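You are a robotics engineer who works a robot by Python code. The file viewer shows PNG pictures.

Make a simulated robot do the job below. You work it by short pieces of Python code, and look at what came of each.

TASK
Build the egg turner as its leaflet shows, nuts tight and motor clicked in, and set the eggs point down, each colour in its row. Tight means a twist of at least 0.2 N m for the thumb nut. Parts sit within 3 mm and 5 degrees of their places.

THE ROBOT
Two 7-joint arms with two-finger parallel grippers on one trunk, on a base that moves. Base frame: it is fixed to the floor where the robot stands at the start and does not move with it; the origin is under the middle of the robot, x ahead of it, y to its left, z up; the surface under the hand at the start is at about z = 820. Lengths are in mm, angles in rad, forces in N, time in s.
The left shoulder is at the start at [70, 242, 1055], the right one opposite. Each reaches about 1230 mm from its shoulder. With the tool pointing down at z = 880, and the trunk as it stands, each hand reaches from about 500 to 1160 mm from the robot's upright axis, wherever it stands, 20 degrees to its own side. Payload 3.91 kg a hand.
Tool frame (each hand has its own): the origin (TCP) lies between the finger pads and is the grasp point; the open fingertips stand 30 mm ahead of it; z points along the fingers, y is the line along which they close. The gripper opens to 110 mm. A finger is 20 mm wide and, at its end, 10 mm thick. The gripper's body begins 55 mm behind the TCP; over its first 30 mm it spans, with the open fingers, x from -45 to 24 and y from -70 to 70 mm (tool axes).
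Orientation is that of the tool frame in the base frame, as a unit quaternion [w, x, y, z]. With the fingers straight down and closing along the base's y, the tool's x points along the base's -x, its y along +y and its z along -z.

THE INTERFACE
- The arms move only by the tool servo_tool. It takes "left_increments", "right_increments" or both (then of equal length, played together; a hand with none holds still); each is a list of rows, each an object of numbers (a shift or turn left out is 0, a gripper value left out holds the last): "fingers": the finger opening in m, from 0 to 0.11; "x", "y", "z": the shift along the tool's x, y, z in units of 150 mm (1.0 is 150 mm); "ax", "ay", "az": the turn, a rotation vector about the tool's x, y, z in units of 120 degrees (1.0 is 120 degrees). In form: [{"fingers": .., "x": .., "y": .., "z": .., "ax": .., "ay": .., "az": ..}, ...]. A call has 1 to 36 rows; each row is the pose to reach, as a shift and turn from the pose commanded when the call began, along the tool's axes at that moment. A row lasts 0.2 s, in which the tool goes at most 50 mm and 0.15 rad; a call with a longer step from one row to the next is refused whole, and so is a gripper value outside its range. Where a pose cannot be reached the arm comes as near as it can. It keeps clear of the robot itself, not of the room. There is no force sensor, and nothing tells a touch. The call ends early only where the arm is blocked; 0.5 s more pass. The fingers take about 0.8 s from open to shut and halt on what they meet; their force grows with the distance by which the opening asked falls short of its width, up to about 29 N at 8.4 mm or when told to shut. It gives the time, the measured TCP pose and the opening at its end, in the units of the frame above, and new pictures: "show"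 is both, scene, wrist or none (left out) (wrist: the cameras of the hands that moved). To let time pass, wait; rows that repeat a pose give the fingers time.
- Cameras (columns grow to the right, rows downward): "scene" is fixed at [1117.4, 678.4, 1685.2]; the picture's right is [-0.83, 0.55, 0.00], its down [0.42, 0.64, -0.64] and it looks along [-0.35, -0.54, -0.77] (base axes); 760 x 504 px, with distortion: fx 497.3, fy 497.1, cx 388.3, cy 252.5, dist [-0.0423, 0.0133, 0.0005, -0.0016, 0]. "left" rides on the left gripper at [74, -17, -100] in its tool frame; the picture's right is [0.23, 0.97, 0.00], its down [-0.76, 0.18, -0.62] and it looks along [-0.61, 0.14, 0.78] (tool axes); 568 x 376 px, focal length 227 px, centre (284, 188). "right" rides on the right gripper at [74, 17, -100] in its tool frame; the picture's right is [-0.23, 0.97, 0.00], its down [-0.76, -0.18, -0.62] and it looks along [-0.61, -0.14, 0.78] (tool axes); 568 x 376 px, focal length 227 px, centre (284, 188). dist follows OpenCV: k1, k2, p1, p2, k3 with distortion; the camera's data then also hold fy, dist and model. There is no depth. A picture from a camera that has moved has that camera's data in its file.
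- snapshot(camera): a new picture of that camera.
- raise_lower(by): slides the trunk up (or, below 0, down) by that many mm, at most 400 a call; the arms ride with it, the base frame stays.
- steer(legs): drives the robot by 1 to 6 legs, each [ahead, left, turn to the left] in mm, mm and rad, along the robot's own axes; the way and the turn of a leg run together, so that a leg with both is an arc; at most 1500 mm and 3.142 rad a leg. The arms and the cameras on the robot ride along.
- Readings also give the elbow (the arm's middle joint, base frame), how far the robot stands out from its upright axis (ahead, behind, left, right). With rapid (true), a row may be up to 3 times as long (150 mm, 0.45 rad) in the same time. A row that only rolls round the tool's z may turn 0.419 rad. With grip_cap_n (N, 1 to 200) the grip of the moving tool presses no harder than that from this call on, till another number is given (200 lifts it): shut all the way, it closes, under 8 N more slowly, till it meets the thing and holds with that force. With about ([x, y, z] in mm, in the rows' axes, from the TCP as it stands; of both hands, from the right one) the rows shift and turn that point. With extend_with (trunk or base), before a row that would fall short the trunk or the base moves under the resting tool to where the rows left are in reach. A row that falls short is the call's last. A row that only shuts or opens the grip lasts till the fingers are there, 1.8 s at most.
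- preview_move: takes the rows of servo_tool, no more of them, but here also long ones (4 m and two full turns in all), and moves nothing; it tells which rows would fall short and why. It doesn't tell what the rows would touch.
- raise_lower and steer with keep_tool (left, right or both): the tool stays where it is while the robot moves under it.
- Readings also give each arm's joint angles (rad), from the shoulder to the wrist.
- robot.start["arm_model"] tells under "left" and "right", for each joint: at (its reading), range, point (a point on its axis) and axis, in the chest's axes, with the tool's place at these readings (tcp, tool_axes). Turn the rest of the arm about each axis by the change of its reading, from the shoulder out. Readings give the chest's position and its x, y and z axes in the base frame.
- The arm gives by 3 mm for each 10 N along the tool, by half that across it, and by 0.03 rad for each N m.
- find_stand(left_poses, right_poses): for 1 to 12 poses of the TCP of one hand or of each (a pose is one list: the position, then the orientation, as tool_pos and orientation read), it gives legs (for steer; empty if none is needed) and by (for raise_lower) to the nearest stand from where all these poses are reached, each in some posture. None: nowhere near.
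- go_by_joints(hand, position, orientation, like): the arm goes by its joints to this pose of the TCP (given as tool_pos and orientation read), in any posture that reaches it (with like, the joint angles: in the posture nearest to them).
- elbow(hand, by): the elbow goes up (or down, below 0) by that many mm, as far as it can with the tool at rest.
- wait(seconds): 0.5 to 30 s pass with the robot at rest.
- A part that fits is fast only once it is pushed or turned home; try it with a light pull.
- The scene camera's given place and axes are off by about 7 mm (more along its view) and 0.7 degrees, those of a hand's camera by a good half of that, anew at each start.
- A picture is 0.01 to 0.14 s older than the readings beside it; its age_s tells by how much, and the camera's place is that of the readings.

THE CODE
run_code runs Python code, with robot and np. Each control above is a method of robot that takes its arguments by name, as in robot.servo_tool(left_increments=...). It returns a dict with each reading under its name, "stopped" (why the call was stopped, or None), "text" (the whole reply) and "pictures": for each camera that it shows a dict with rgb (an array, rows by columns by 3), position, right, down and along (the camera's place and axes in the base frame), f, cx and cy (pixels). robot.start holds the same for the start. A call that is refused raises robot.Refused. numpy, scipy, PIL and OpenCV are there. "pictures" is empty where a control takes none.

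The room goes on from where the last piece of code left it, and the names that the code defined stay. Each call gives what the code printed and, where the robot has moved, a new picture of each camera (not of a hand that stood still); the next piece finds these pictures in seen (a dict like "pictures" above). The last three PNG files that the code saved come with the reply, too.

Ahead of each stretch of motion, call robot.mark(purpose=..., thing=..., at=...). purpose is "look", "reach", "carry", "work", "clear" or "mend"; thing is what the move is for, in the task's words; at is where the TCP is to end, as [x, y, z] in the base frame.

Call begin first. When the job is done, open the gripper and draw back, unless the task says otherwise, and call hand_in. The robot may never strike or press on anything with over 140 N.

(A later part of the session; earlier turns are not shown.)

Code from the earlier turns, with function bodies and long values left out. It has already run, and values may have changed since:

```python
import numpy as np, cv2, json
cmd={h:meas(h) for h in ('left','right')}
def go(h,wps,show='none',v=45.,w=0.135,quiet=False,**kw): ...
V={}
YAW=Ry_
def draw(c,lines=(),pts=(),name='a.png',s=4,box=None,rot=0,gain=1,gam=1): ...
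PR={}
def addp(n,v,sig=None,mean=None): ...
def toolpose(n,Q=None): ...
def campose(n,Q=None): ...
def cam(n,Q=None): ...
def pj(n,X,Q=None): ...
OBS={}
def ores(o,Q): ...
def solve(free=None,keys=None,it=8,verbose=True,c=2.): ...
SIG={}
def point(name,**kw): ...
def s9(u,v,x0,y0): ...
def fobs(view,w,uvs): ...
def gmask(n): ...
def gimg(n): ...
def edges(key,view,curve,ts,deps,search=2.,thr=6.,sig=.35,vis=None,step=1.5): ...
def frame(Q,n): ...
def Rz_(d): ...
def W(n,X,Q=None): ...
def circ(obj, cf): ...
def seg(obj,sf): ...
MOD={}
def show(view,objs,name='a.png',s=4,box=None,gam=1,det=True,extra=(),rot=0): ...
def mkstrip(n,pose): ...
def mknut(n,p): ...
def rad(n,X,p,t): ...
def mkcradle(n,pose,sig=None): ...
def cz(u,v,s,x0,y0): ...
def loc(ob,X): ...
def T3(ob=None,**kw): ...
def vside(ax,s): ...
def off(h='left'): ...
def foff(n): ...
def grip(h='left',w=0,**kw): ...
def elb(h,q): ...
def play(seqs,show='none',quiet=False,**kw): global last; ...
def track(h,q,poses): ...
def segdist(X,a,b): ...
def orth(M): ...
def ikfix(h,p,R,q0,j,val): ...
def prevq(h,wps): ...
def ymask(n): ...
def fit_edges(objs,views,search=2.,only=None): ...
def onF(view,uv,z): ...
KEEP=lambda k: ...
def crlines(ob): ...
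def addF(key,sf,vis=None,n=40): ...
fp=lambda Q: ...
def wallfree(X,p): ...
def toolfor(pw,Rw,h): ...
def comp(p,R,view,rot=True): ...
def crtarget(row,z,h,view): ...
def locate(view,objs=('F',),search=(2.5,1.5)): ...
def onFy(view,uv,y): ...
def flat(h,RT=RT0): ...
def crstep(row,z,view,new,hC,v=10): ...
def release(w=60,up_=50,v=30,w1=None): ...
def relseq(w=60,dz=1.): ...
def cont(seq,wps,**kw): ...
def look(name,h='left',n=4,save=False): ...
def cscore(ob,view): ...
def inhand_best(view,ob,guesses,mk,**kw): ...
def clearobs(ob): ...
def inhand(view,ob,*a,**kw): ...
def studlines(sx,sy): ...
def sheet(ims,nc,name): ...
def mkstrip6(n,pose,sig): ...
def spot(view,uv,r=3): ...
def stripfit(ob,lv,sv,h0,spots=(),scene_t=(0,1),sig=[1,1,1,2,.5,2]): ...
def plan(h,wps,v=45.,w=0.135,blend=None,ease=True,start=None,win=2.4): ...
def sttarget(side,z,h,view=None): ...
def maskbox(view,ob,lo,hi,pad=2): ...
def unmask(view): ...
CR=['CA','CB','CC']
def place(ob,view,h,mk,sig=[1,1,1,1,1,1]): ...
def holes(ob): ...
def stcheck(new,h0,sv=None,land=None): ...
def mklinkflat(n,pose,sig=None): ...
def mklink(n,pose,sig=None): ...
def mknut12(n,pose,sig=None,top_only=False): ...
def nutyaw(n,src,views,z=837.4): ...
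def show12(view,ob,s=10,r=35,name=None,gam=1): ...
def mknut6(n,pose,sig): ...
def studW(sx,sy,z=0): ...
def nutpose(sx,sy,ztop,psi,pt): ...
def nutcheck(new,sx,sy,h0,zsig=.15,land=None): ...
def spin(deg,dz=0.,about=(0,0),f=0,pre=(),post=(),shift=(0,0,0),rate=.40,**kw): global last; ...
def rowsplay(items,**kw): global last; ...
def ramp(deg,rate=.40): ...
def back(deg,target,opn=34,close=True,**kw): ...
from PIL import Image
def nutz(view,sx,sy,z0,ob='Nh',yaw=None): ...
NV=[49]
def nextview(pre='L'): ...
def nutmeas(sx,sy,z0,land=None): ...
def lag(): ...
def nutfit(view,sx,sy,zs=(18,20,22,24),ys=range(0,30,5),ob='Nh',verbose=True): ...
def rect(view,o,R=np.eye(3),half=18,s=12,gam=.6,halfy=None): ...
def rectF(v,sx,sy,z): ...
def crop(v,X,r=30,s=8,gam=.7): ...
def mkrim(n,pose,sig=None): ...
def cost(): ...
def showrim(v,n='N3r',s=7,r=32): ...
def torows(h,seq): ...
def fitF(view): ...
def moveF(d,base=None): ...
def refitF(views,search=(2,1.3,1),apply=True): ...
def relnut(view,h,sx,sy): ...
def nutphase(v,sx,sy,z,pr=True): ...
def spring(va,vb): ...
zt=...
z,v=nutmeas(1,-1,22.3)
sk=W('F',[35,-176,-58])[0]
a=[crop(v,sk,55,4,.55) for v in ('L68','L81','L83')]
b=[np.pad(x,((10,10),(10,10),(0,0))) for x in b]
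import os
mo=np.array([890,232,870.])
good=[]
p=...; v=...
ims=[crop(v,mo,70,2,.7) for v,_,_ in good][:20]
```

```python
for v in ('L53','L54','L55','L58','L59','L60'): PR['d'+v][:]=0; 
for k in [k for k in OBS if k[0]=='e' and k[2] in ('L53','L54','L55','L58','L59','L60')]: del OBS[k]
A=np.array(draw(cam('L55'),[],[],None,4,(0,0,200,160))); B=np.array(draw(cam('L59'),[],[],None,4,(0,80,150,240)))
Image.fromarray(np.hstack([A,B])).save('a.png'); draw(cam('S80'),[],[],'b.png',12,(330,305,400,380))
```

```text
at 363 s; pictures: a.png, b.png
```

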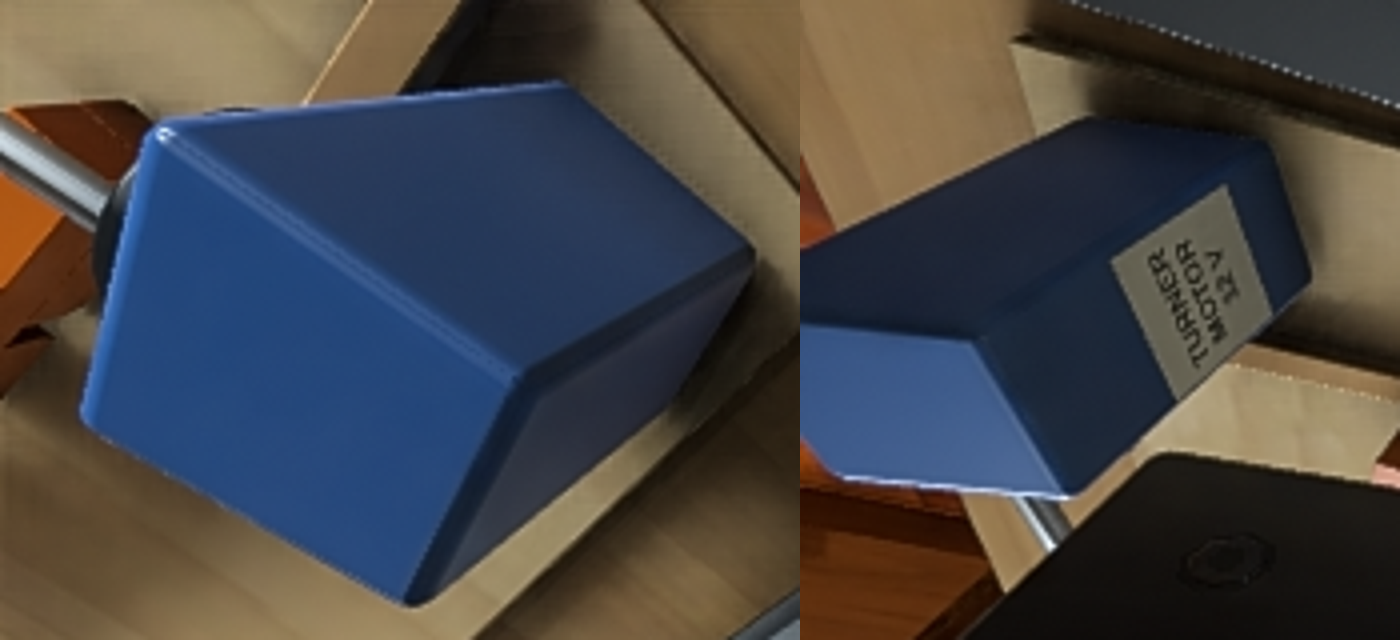

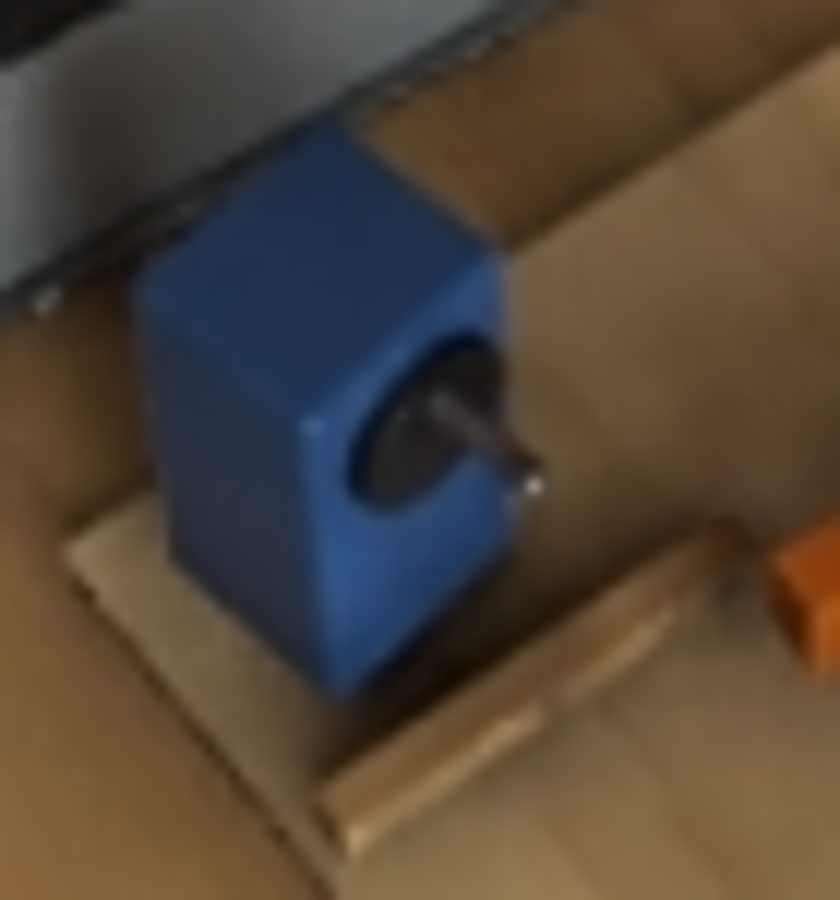

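```python
def S12(u,v): return cz(u,v,12,330,305)
def A4(u,v): return cz(u,v,4,0,0)
def B4(u,v): return cz(u-800,v,4,0,80)
cs={'+x+y top':T3(L55=A4(155,122),S80=S12(305,420)),'+x-y top':T3(L55=A4(525,375),S80=S12(130,290)),'-x-y top':T3(L55=A4(410,612),S80=S12(338,112),L59=B4(980,338)),'-x+y top':T3(L55=A4(76,422),S80=S12(500,255),L59=B4(1070,503)),
'+x+y bot':T3(L55=A4(560,78),S80=S12(340,702)),'+x-y bot':T3(L55=A4(760,256),S80=S12(170,560),L59=B4(1095,115)),'-x+y bot':T3(S80=S12(515,545),L59=B4(1315,280))}
for k,(X,r) in cs.items(): print(k,X,np.round(np.abs(r).max(),1))
```

```text
+x+y top [903.43 261.69 911.73] 1.1
+x-y top [913.08 226.68 911.26] 0.2
-x-y top [869.31 216.25 910.12] 1.2
-x+y top [862.08 253.01 910.87] 1.0
+x+y bot [902.75 263.06 825.53] 0.4
+x-y bot [910.29 224.83 822.66] 1.5
-x+y bot [862.26 253.63 822.99] 0.6
at 363 s; pictures: none, as the robot has not moved
```

```python
def mkbox(n,pose,sig,g,skip=()):
    """silhouette edges of a box with rounded edges; g=[a,b,h,r]"""
    addp(n,pose,sig); MOD[n]=[]; D=[n,g]; ts=np.linspace(.08,.92,14)
    for ax in range(3):
        o=[i for i in range(3) if i!=ax]
        for s0 in (-1,1):
            for s1 in (-1,1):
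                def sf(Q,ax=ax,o=o,s0=s0,s1=s1):
                    G=Q[g]; hf=np.array(G[:3])/2; a=np.zeros(3); a[o[0]]=s0*(hf[o[0]]-G[3]); a[o[1]]=s1*(hf[o[1]]-G[3]); b=a.copy(); a[ax]=-hf[ax]; b[ax]=hf[ax]; return a+[0,0,hf[2]],b+[0,0,hf[2]]
                def vis(X,p,t,o=o,s0=s0,s1=s1):
                    R=frame(PR,n)[1]; d=(p-X)@R; d/=np.linalg.norm(d,axis=1)[:,None]; u=d[:,o[0]]*s0; w=d[:,o[1]]*s1
                    return (u*w<0)&(np.minimum(abs(u),abs(w))>.03)
                key='e%d%+d%+d'%(ax,s0,s1)
                if key not in skip: MOD[n].append((key,seg(n,sf),ts,D,vis))
addp('mg',[44,37.5,88,.35],[2,2,2,.001])
mkbox('MO',[887,239.4,823,13],[3,3,.5,3],'mg')
mv=['L55','L58','L59','L60','L36','L37','L38','L54','S80','S56']
for s_ in (4,2.5,1.5,1.2):
    fit_edges(['MO'],mv,s_); solve(free=['MO','mg']+['d'+v for v in mv if v in('L55','L58','L59','L60','L54')],keys=lambda k:k[0]=='e' and k[1][0]=='MO',verbose=s_<1.3)
A=np.array(show('L55',['MO'],None,4,(0,0,200,160))); B=np.array(show('L59',['MO'],None,4,(0,80,150,240)))
Image.fromarray(np.hstack([A,B])).save('a.png')
def rectFz(v,x,y,z,half=40,s=7,gam=.55): return rect(v,W('F',[x,y,z])[0],frame(PR,'F')[1],half,s,gam)
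ims=[rectFz(v,35,-172,-54,36,9) for v in ('L81','L83')]
Image.fromarray(np.hstack(ims)).save('b.png')
```

```text
dL54 [ 0.27 -0.34 -1.14 -0.03  0.06  0.07] +- [0.26 0.18 0.25 0.08 0.11 0.1 ]
dL55 [-0.28 -0.8  -1.89 -0.02 -0.11  0.09] +- [0.24 0.15 0.17 0.07 0.09 0.1 ]
dL58 [ 0.01 -0.87 -0.15 -0.08  0.12 -0.23] +- [0.3  0.31 0.31 0.1  0.09 0.09]
dL59 [ 0.44 -0.92 -0.31 -0.14  0.04 -0.3 ] +- [0.27 0.31 0.3  0.1  0.09 0.09]
dL60 [-0.17 -0.54 -0.66 -0.16  0.18 -0.09] +- [0.27 0.31 0.31 0.1  0.09 0.09]
mg [42.67 38.99 87.25  0.35] +- [0.11 0.07 0.15 0.  ]
MO [887.08 237.93 822.64  13.64] +- [0.07 0.07 0.19 0.11]
at 363 s; pictures: a.png, b.png
```

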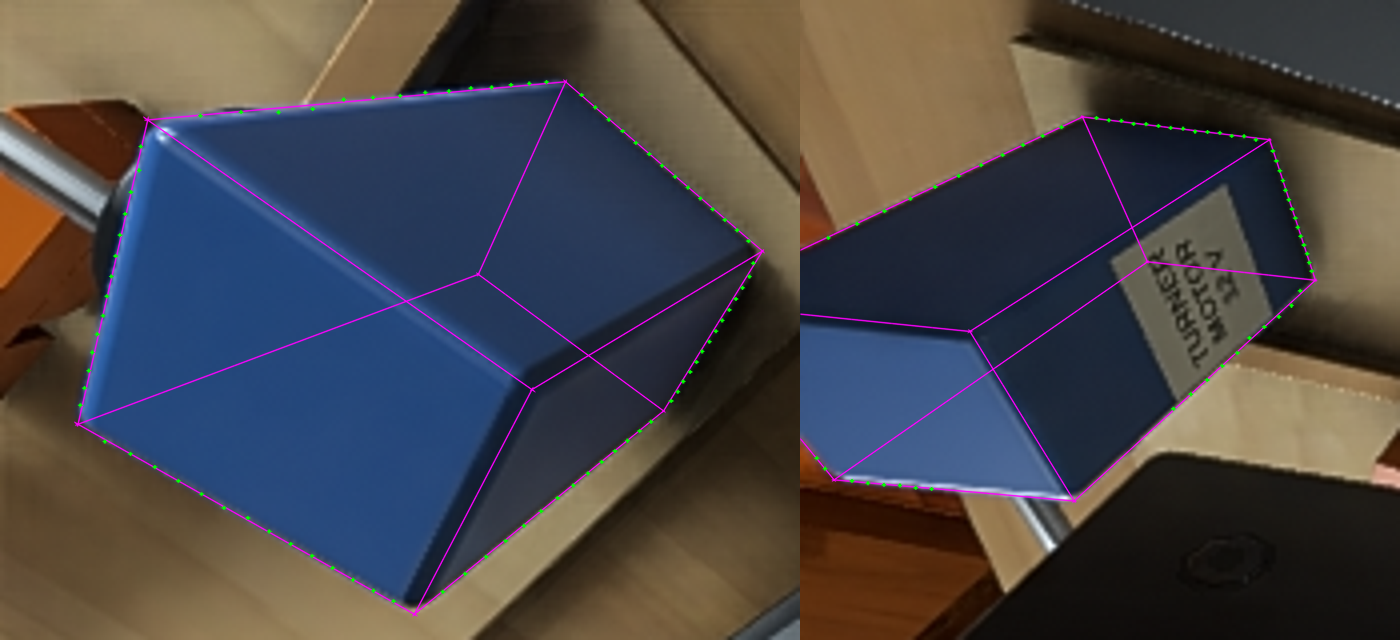

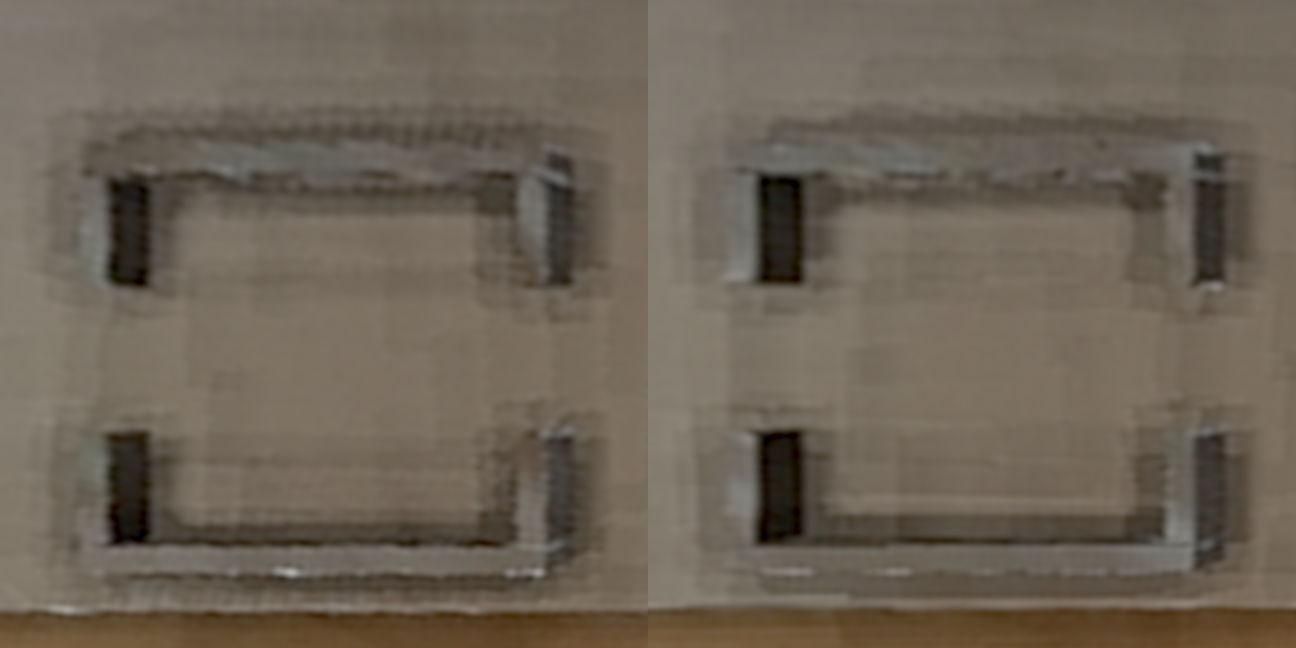

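```python
import copy
def dupview(v,new,sig=(2,2,.6,.15,.15,.6)):
    V[new]=dict(V[v]); addp('d'+new,PR['d'+v].copy(),sig); return new
sv=[dupview(v,v+'f') for v in ('L68','L69','L70','L81','L82','L83','L75')]
for v in sv:
    sx,sy=(-1,-1) if v<'L80' else (1,-1)
    p,R=toolpose(v); mknut12('Nh',[*(p+R@[0,0,21]),0,0,0]); maskbox(v,'Nh',(-14,-14,-13),(14,14,0),1); locate(v,CR+['F'],(2.5,1.5,1.2)); unmask(v)
ims=[rectFz(v,35,-176,-52,32,7) for v in sv[:6]]
Image.fromarray(np.vstack([np.hstack(ims[:3]),np.hstack(ims[3:])])).save('a.png')
for grp in (['L36','L37','L38'],['L54','L55'],['L58','L59','L60'],['S1'],['S56','S80']):
    for v in grp:
        if v in('L55','L58','L59','L60','L54'): PR['d'+v][:]=0
    clearobs('MO'); PR['mg'][:]=[44,40,88,.8]; mkbox('MO',[887.08,237.93,822.8,13.6],[3,3,.3,3],'mg')
    for s_ in (3,2,1.2): fit_edges(['MO'],grp,s_); solve(free=['MO'],keys=lambda k:k[0]=='e' and k[1][0]=='MO',verbose=False)
    print(grp,PR['MO'],SIG['MO'])
```

```text
L68f pose fix [ 0.13  0.11 -0.87  0.02 -0.14 -0.01] +- [0.15 0.36 0.28 0.11 0.07 0.08] offset [-0.23 -0.74 -0.74] [ 0.28 -0.1  -0.15]
L69f pose fix [-0.49 -1.22 -0.25  0.08 -0.13 -0.03] +- [0.12 0.23 0.18 0.1  0.05 0.05] offset [-1.34 -2.84 -0.04] [ 0.24 -0.19  0.03]
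L70f pose fix [-0.75 -1.79 -0.87  0.12 -0.14  0.03] +- [0.11 0.22 0.18 0.1  0.05 0.05] offset [-1.73 -2.37 -0.58] [ 0.25 -0.2  -0.  ]
L81f pose fix [ 0.59 -0.09 -1.69  0.09  0.32  0.18] +- [0.14 0.29 0.21 0.1  0.06 0.05] offset [ 0.76 -0.42 -0.27] [0.25 0.51 0.08]
L82f pose fix [ 0.59 -0.65 -1.69  0.09  0.33  0.19] +- [0.17 0.31 0.21 0.12 0.07 0.05] offset [ 0.49 -1.29 -0.51] [0.18 0.26 0.11]
L83f pose fix [ 0.91 -0.58 -1.63  0.12  0.38  0.13] +- [0.17 0.3  0.2  0.12 0.07 0.05] offset [ 0.48 -0.89  0.53] [0.18 0.25 0.02]
L75f pose fix [ 0.95 -0.19 -0.24 -0.52 -0.22  0.6 ] +- [0.15 0.15 0.19 0.09 0.1  0.08] offset [-0.49 -0.03 -0.16] [-0.33 -0.12  0.62]
['L36', 'L37', 'L38'] [887.17 238.05 821.99  13.94] [0.08 0.08 0.14 0.15]
['L54', 'L55'] [886.51 238.37 822.8   13.16] [0.09 0.04 0.11 0.14]
['L58', 'L59', 'L60'] [887.06 240.12 822.61  14.47] [0.14 0.15 0.16 0.28]
['S1'] [887.23 238.47 822.76  13.73] [0.21 0.32 0.3  1.02]
['S56', 'S80'] [887.16 238.43 822.75  13.82] [0.16 0.25 0.3  0.75]
at 363 s; pictures: a.png
```

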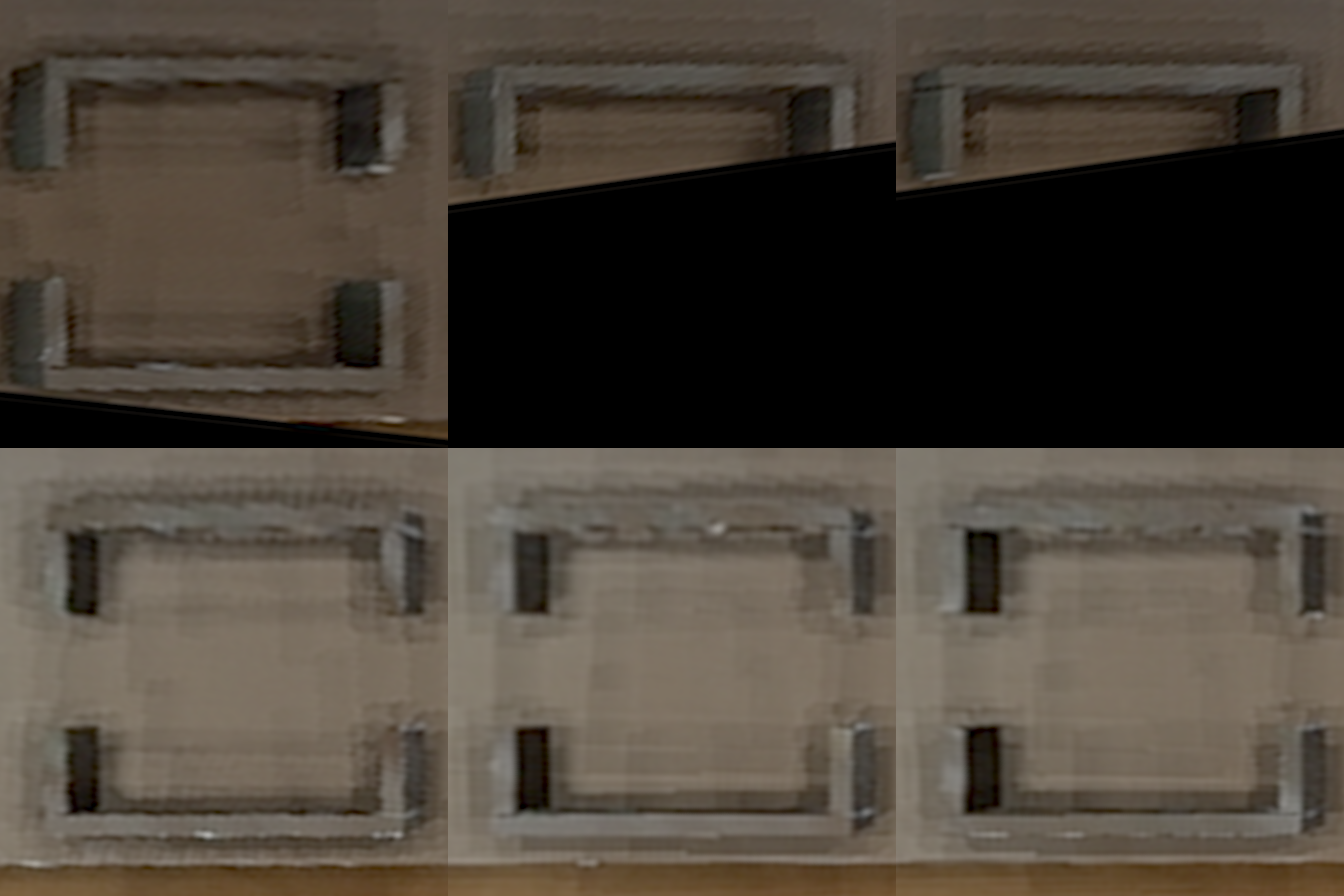

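```python
p,R=cmd['left']; g=np.array([887.1,238.0,865.]); Rg=YAW(13.8-90)
wp=[(p+[0,0,26],R,40,30),(p+[-8,30,36],YAW(-160),50),([895,205,962],YAW(-88),64),(g+[0,0,80],Rg,64),(g+[0,0,20],Rg,64,28),(g,Rg,64,14)]
t=prevq('left',wp); print(t); assert 'short' not in t
robot.mark(purpose='reach',thing='motor',at=[float(v) for v in g])
go('left',wp); look('L90')
clearobs('MO'); mkbox('MO',[887.1,238.3,822.8,13.8],[3,3,.3,3],'mg')
for s_ in (3,2,1.2): fit_edges(['MO'],['L90'],s_); solve(free=['dL90'],keys=lambda k:k[0]=='e' and k[2]=='L90',verbose=False)
pp,RR=toolpose('L90'); ptM=RR.T@(PR['MO'][:3]-pp); print(ptM,PR['dL90'])
show('L90',['MO'],'a.png',4,(150,40,420,260),gam=.7); look('S90','scene',8); refitF(['S90'])
```

```text
every row is in reach
left pos [887.3 237.8 862.6] err [ 0.2 -0.2 -2.4] rot err deg [ 0.02 -0.16 -0.15] w 63.7 q [ 1.57  0.71 -1.52  1.51  1.56 -1.61 -0.54] t 367.0
[ 1.29 -1.1  40.2 ] [ 0.43  0.2  -0.04  0.    0.09 -0.02]
['S90'] shift [-0.04 -0.59 -0.06] n 389 F [840.76  40.82 881.67   1.28]
at 367 s; pictures: scene, left, a.png
```

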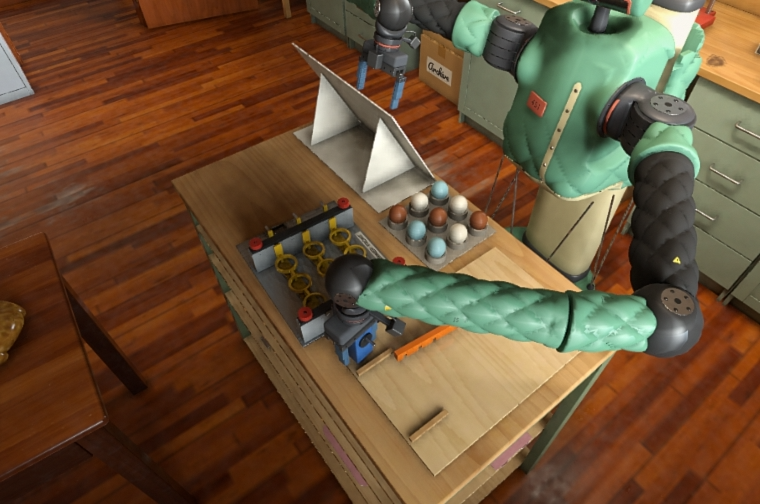

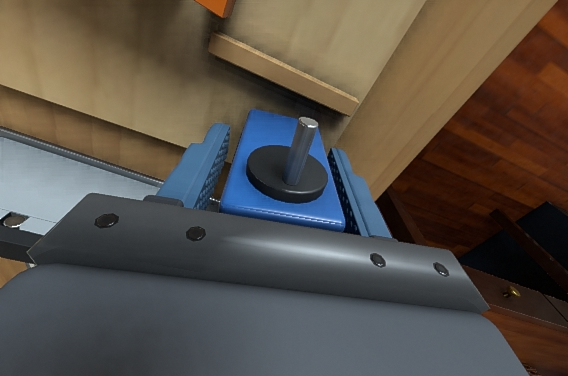

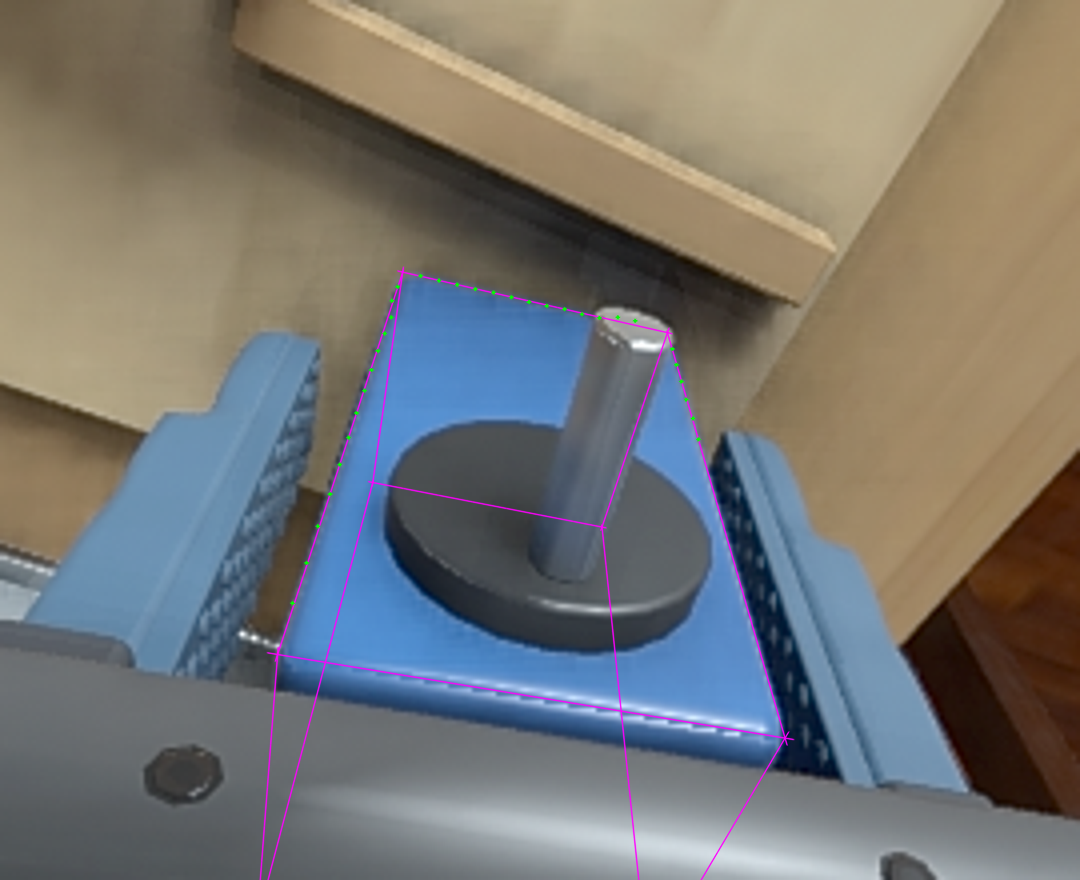

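```python
grip('left',0,grip_cap_n=200); g=cmd['left'][0]
Rs=YAW(PR['F'][3]-90); ptM=np.array([1.3,0,40.2])
def motorpose(z,pt=None): return W('F',[35,-176,z])[0]-Rs@(ptM if pt is None else pt)
ph=motorpose(-45)
wp=[(g+[0,0,20],Rg,0,16),(g+[0,-8,85],Rg,0,35),([885,185,968],YAW(-79),0,40),([880,-95,966],Rs,0,42),(ph+[0,-3,62],Rs,0,35),(ph+[0,0,14],Rs,0,24),(ph,Rs,0,9)]
t=prevq('left',wp); print(t); assert 'short' not in t
robot.mark(purpose='carry',thing='motor',at=[float(v) for v in ph])
go('left',wp); look('L91'); draw(cam('L91'),[],[],'a.png',4,(130,0,450,250),gam=.6)
```

```text
left pos [887.1 238.2 864.9] err [ 0.   0.2 -0.1] rot err deg [ 0.16  0.02 -0.15] w 43.6 q [ 1.57  0.71 -1.52  1.51  1.56 -1.62 -0.54] t 368.6
every row is in reach
left pos [ 879.6 -135.8  877.5] err [-0.11 -0.14  0.63] rot err deg [-0.08  0.08  0.18] w 43.6 q [ 1.58  0.17 -1.51  1.26  1.56 -1.62 -0.45] t 373.0
at 373 s; pictures: scene, left, a.png
```

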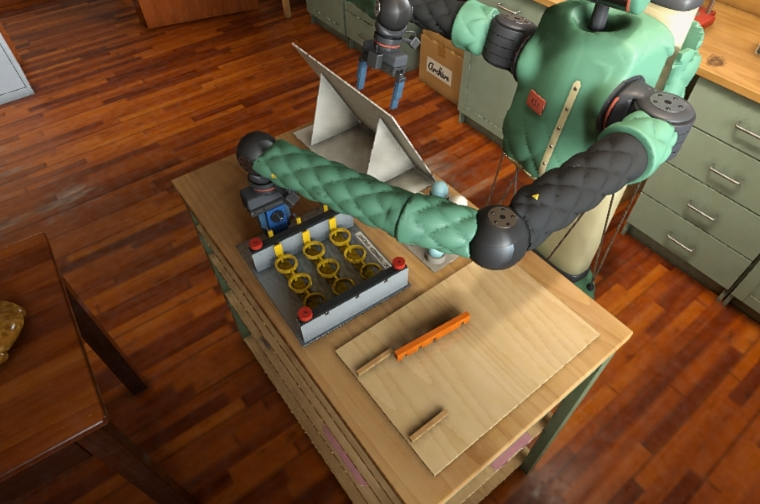

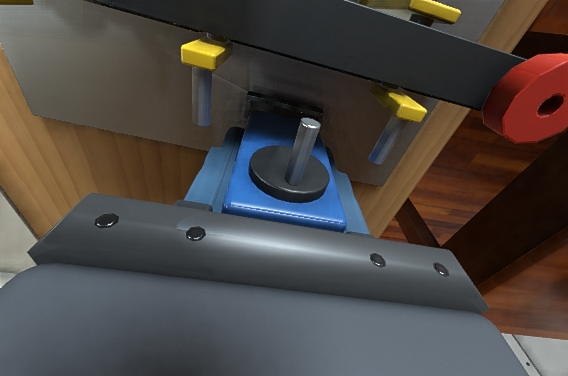

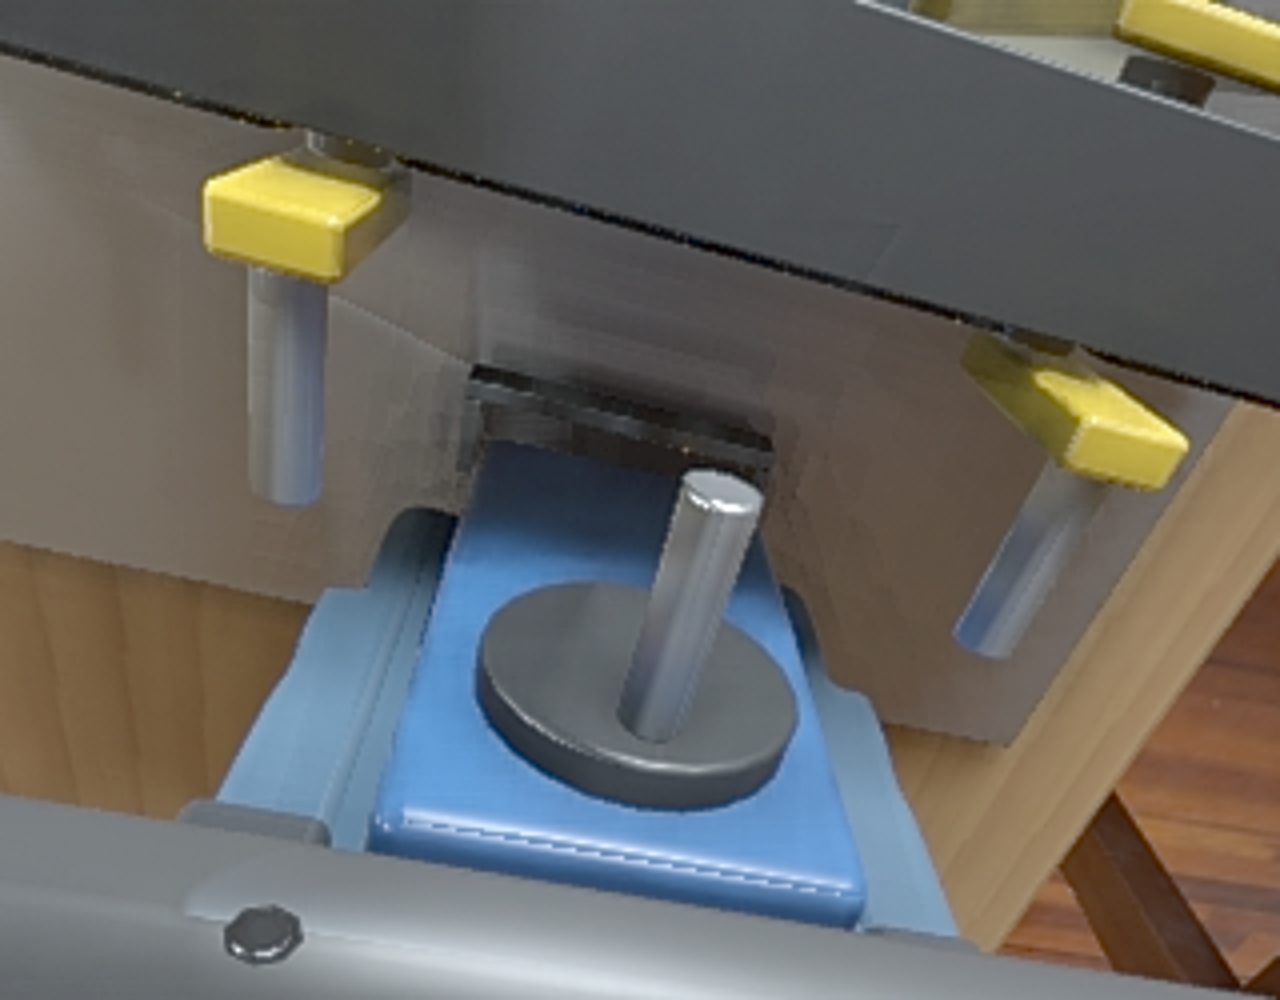

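```python
MOD['SK']=[]
def skseg(key,a,b,n=12): MOD['SK'].append((key,seg('F',lambda Q,a=a,b=b:(a,b)),np.linspace(.05,.95,n),['F'],None))
skseg('ob',(9.5,-152.6,-60),(60.5,-152.6,-60)); skseg('ot',(9.5,-152.6,-52),(60.5,-152.6,-52)); skseg('it',(12.5,-155.6,-52),(57.5,-155.6,-52))
skseg('lv',(9.5,-152.6,-60),(9.5,-152.6,-52),4); skseg('rv',(60.5,-152.6,-60),(60.5,-152.6,-52),4); skseg('lt',(9.5,-152.6,-52),(9.5,-167.6,-52),5)
RM0=Rs.T@frame(PR,'F')[1]
def mkmot(n,pose,sig): mkbox(n,pose,sig,'mg',skip=('e1+1+1','e1-1+1','e0-1+1','e0+1+1'))
hM=inhand('L91','Mh',np.array([1.3,0,42.1]),RM0,['L91'],mkmot,sig=[1.5,.5,.5,.5,.7,.5],search=(2.5,1.5,1))
show('L91',['Mh','SK','F'],'a.png',4,(130,0,450,250),gam=.6)
show('L91',['SK'],'b.png',12,(230,80,340,140),gam=.4)
```

```text
Mh world [ 880.07 -136.3   835.22    1.31    0.37    0.04] +- [0.24 0.22 0.44 0.4  0.64 0.47] in tool [ 0.34 -0.13 41.98] [ 0.55  0.01 -0.06]
at 373 s; pictures: a.png, b.png
```

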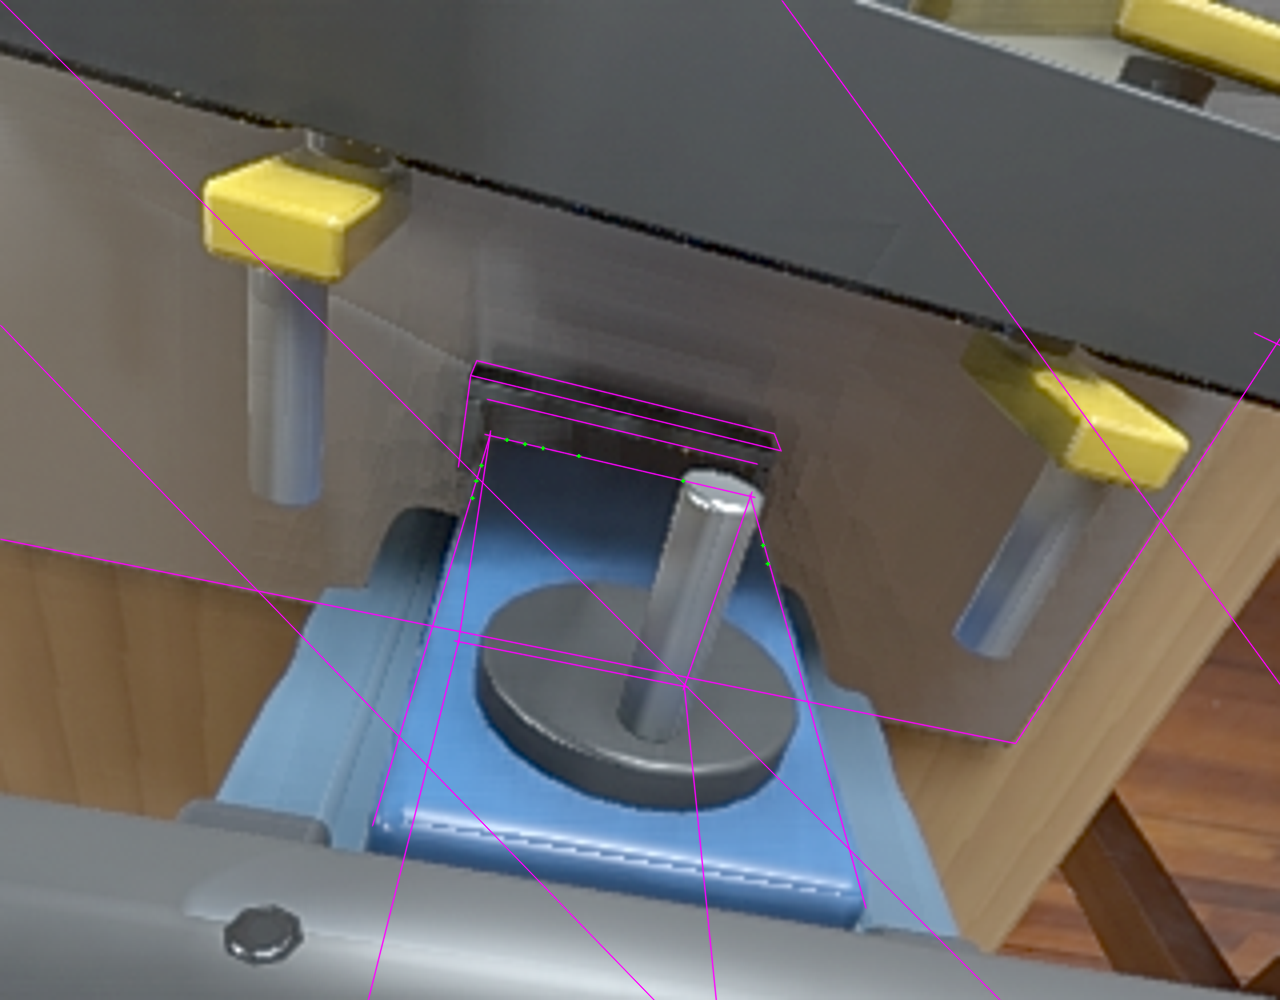

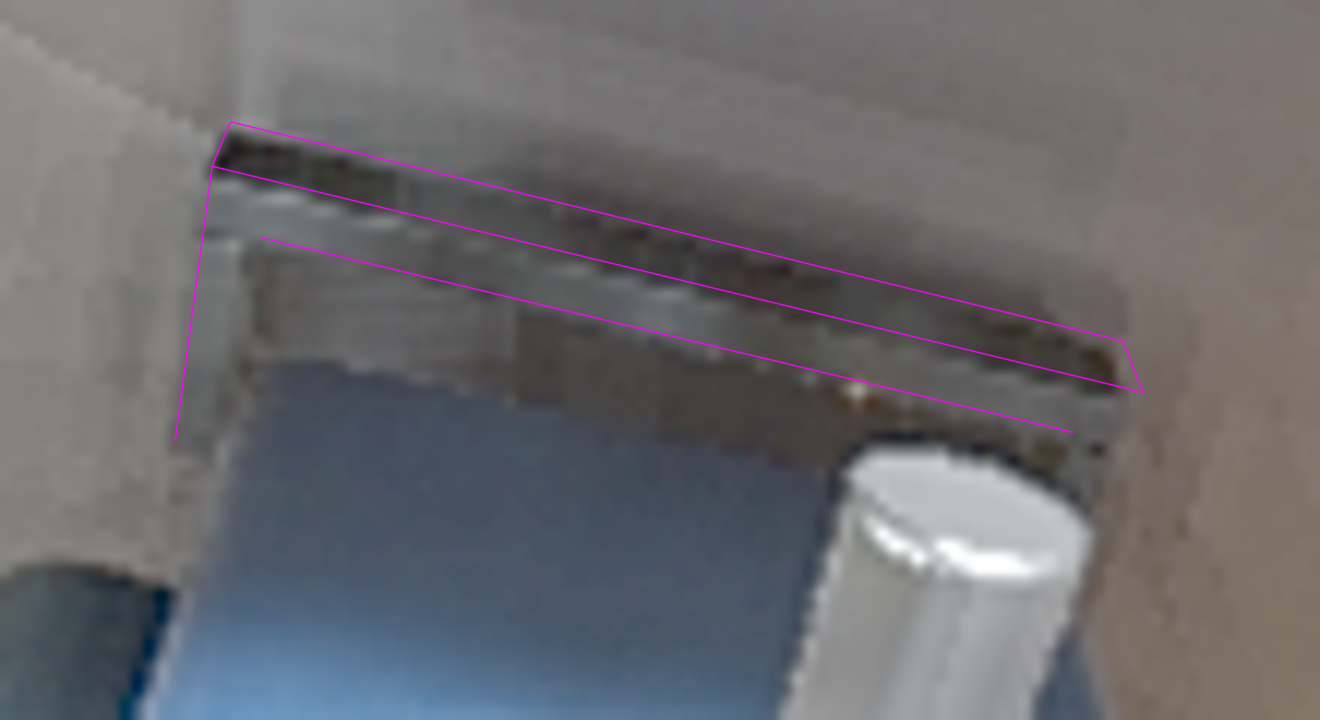

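```python
def motcheck(v,h,fit=True):
    if v not in V: look(v)
    place('Mh',v,h,mkmot); maskbox(v,'Mh',(-22,-20,0),(22,20,88),1); maskbox(v,'Mh',(-4,20,70),(5,50,79),1); 
    locate(v,['F','SK'],(2.2,1.4,1)); unmask(v)
    if fit: h=inhand(v,'Mh',*h,[v],mkmot,sig=[.7,.4,.4,.3,.5,.4],search=(1.5,1))
    else: place('Mh',v,h,mkmot)
    n=loc('F',PR['Mh'][:3])-[35,-176,-60]; print('motor foot rel. socket',n,'yaw',PR['Mh'][3]-PR['F'][3],'tilt',PR['Mh'][4:]); return h,n
hM,n=motcheck('L91',hM)
show('L91',['Mh','SK'],'b.png',12,(230,80,340,140),gam=.4)
```

```text
L91 pose fix [0.46 0.37 0.08 0.08 0.03 0.14] +- [0.14 0.12 0.12 0.1  0.06 0.07] offset [ 0.97 -0.48  0.4 ] [-0.09  0.05  0.23]
Mh world [ 880.5  -135.94  835.21    1.4     0.58    0.05] +- [0.19 0.18 0.36 0.27 0.47 0.38] in tool [ 0.27 -0.14 42.07] [ 0.13 -0.01 -0.05]
motor foot rel. socket [ 0.78 -1.6  13.53] yaw 0.11543009412655225 tilt [0.58 0.05]
at 373 s; pictures: b.png
```

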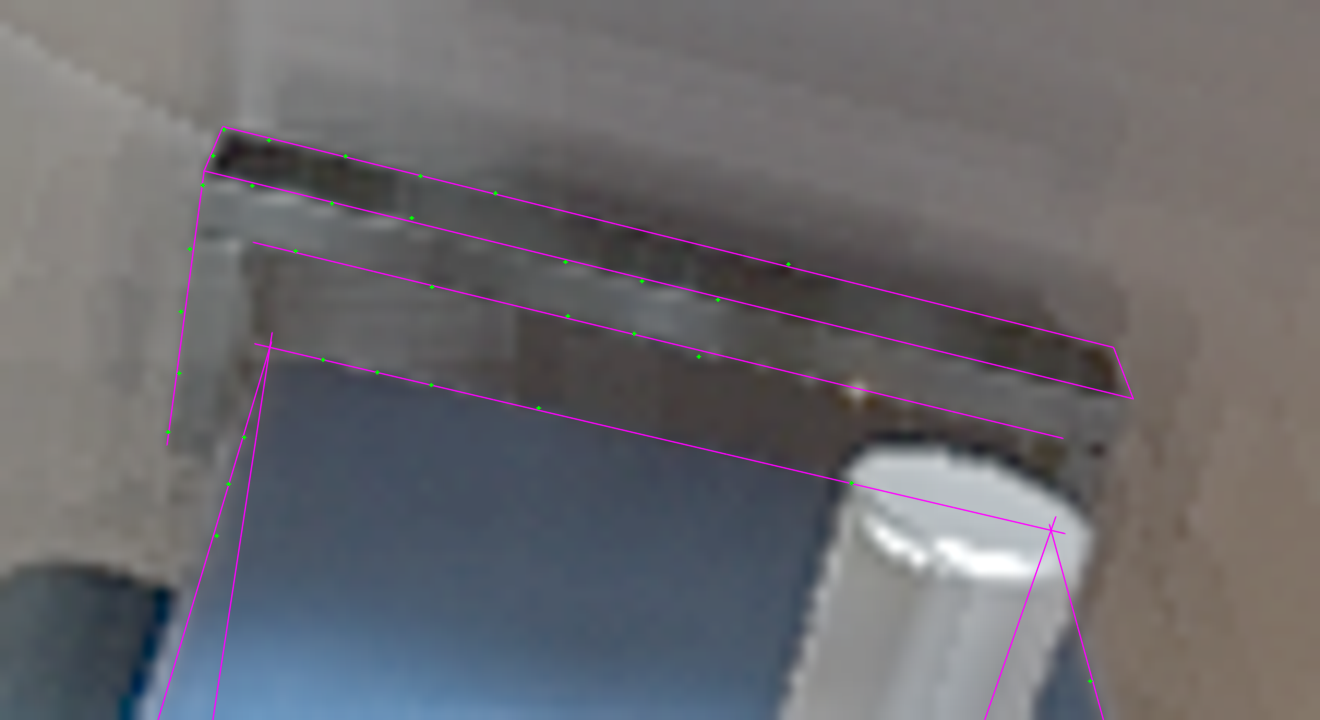

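```python
p,R=cmd['left']
robot.mark(purpose='carry',thing='motor',at=[float(v) for v in p+[-.7,1.4,-13.5]])
go('left',[(p+[-.6,1.4,-3.6],R,0,4)]); hM2,n=motcheck('L92',hM)
show('L92',['Mh','SK'],'b.png',12,(230,80,340,140),gam=.4)
```

```text
left pos [ 879.5 -134.2  871.7] err [ 0.39  0.06 -1.57] rot err deg [-0.08  0.08  0.18] w 43.6 q [ 1.58  0.17 -1.52  1.27  1.56 -1.62 -0.45] t 373.9
L92 pose fix [ 0.04  0.04  0.62  0.04 -0.01  0.15] +- [0.13 0.12 0.12 0.1  0.06 0.06] offset [ 0.54 -0.6  -0.03] [-0.11  0.07  0.23]
Mh world [ 879.5  -134.7   831.07    1.32    0.67    0.04] +- [0.18 0.18 0.36 0.27 0.47 0.37] in tool [ 0.24 -0.09 42.17] [ 0.11 -0.03 -0.07]
motor foot rel. socket [-0.19 -0.34  9.4 ] yaw 0.04335353714585999 tilt [0.67 0.04]
at 374 s; pictures: scene, left, b.png
```

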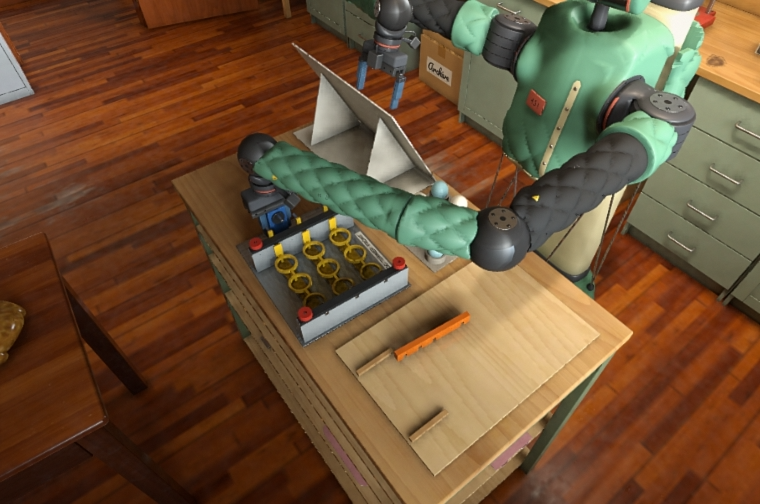

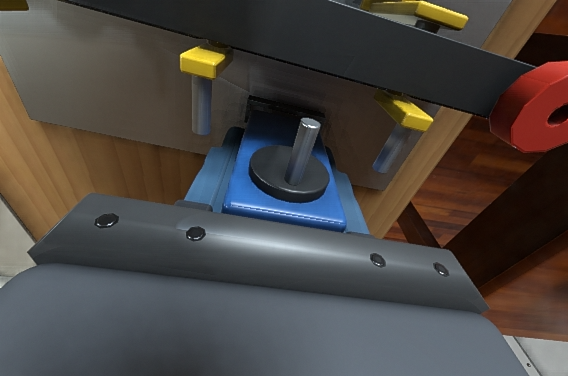

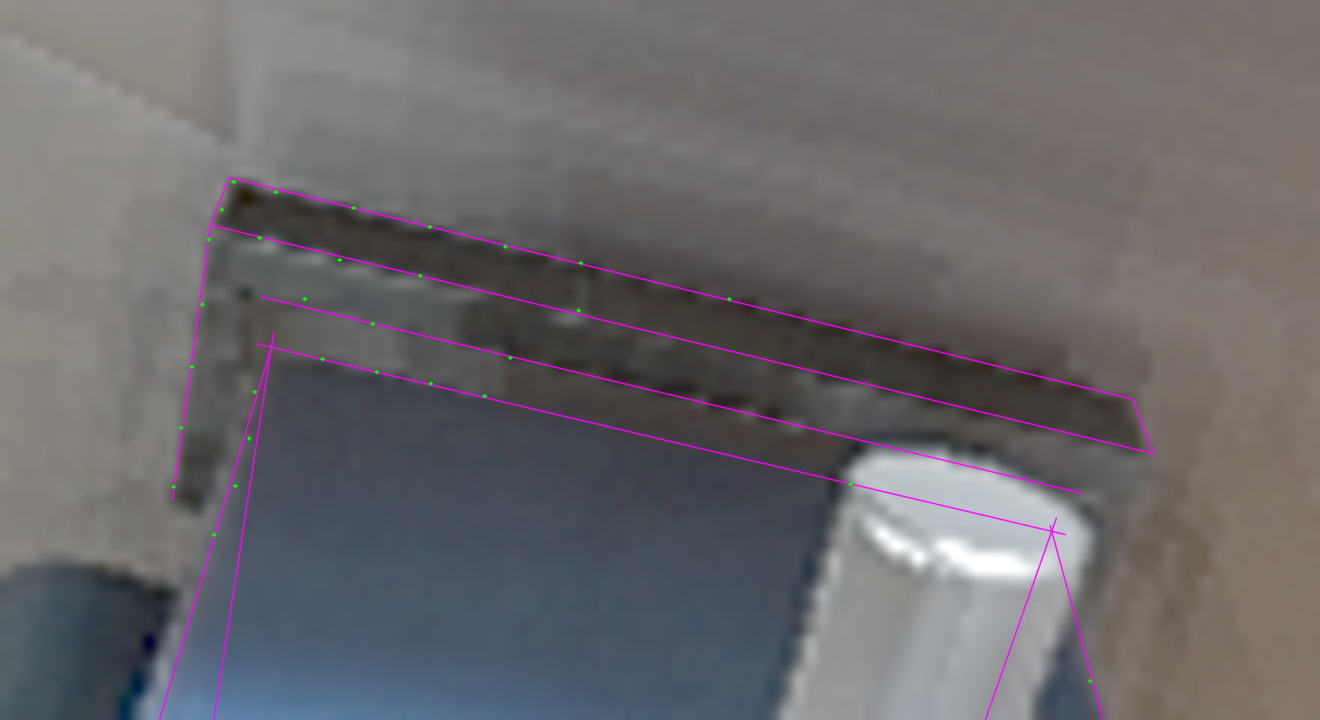

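```python
p,R=cmd['left']
go('left',[(p+[.1,.4,-3],R,0,3),(p+[.1,.5,-11.5],R,0,4)]); hM3,n=motcheck('L93',hM2)
show('L93',['Mh','SK'],'b.png',12,(230,80,340,140),gam=.4)
```

```text
left pos [ 879.  -133.5  862.6] err [-0.21  0.26  0.83] rot err deg [-0.16 -0.    0.02] w 43.6 q [ 1.56  0.17 -1.52  1.27  1.54 -1.61 -0.45] t 375.3
L93 pose fix [-0.04 -0.67 -0.15  0.05  0.06  0.05] +- [0.15 0.15 0.13 0.1  0.06 0.07] offset [ 0.38 -1.02  0.98] [-0.22  0.02  0.07]
Mh world [ 879.63 -134.22  820.48    1.15    0.52   -0.02] +- [0.19 0.21 0.37 0.29 0.48 0.38] in tool [ 0.71  0.08 42.27] [-0.04 -0.01 -0.01]
motor foot rel. socket [-0.05  0.14 -1.19] yaw -0.12962358753079029 tilt [ 0.52 -0.02]
at 375 s; pictures: scene, left, b.png
```

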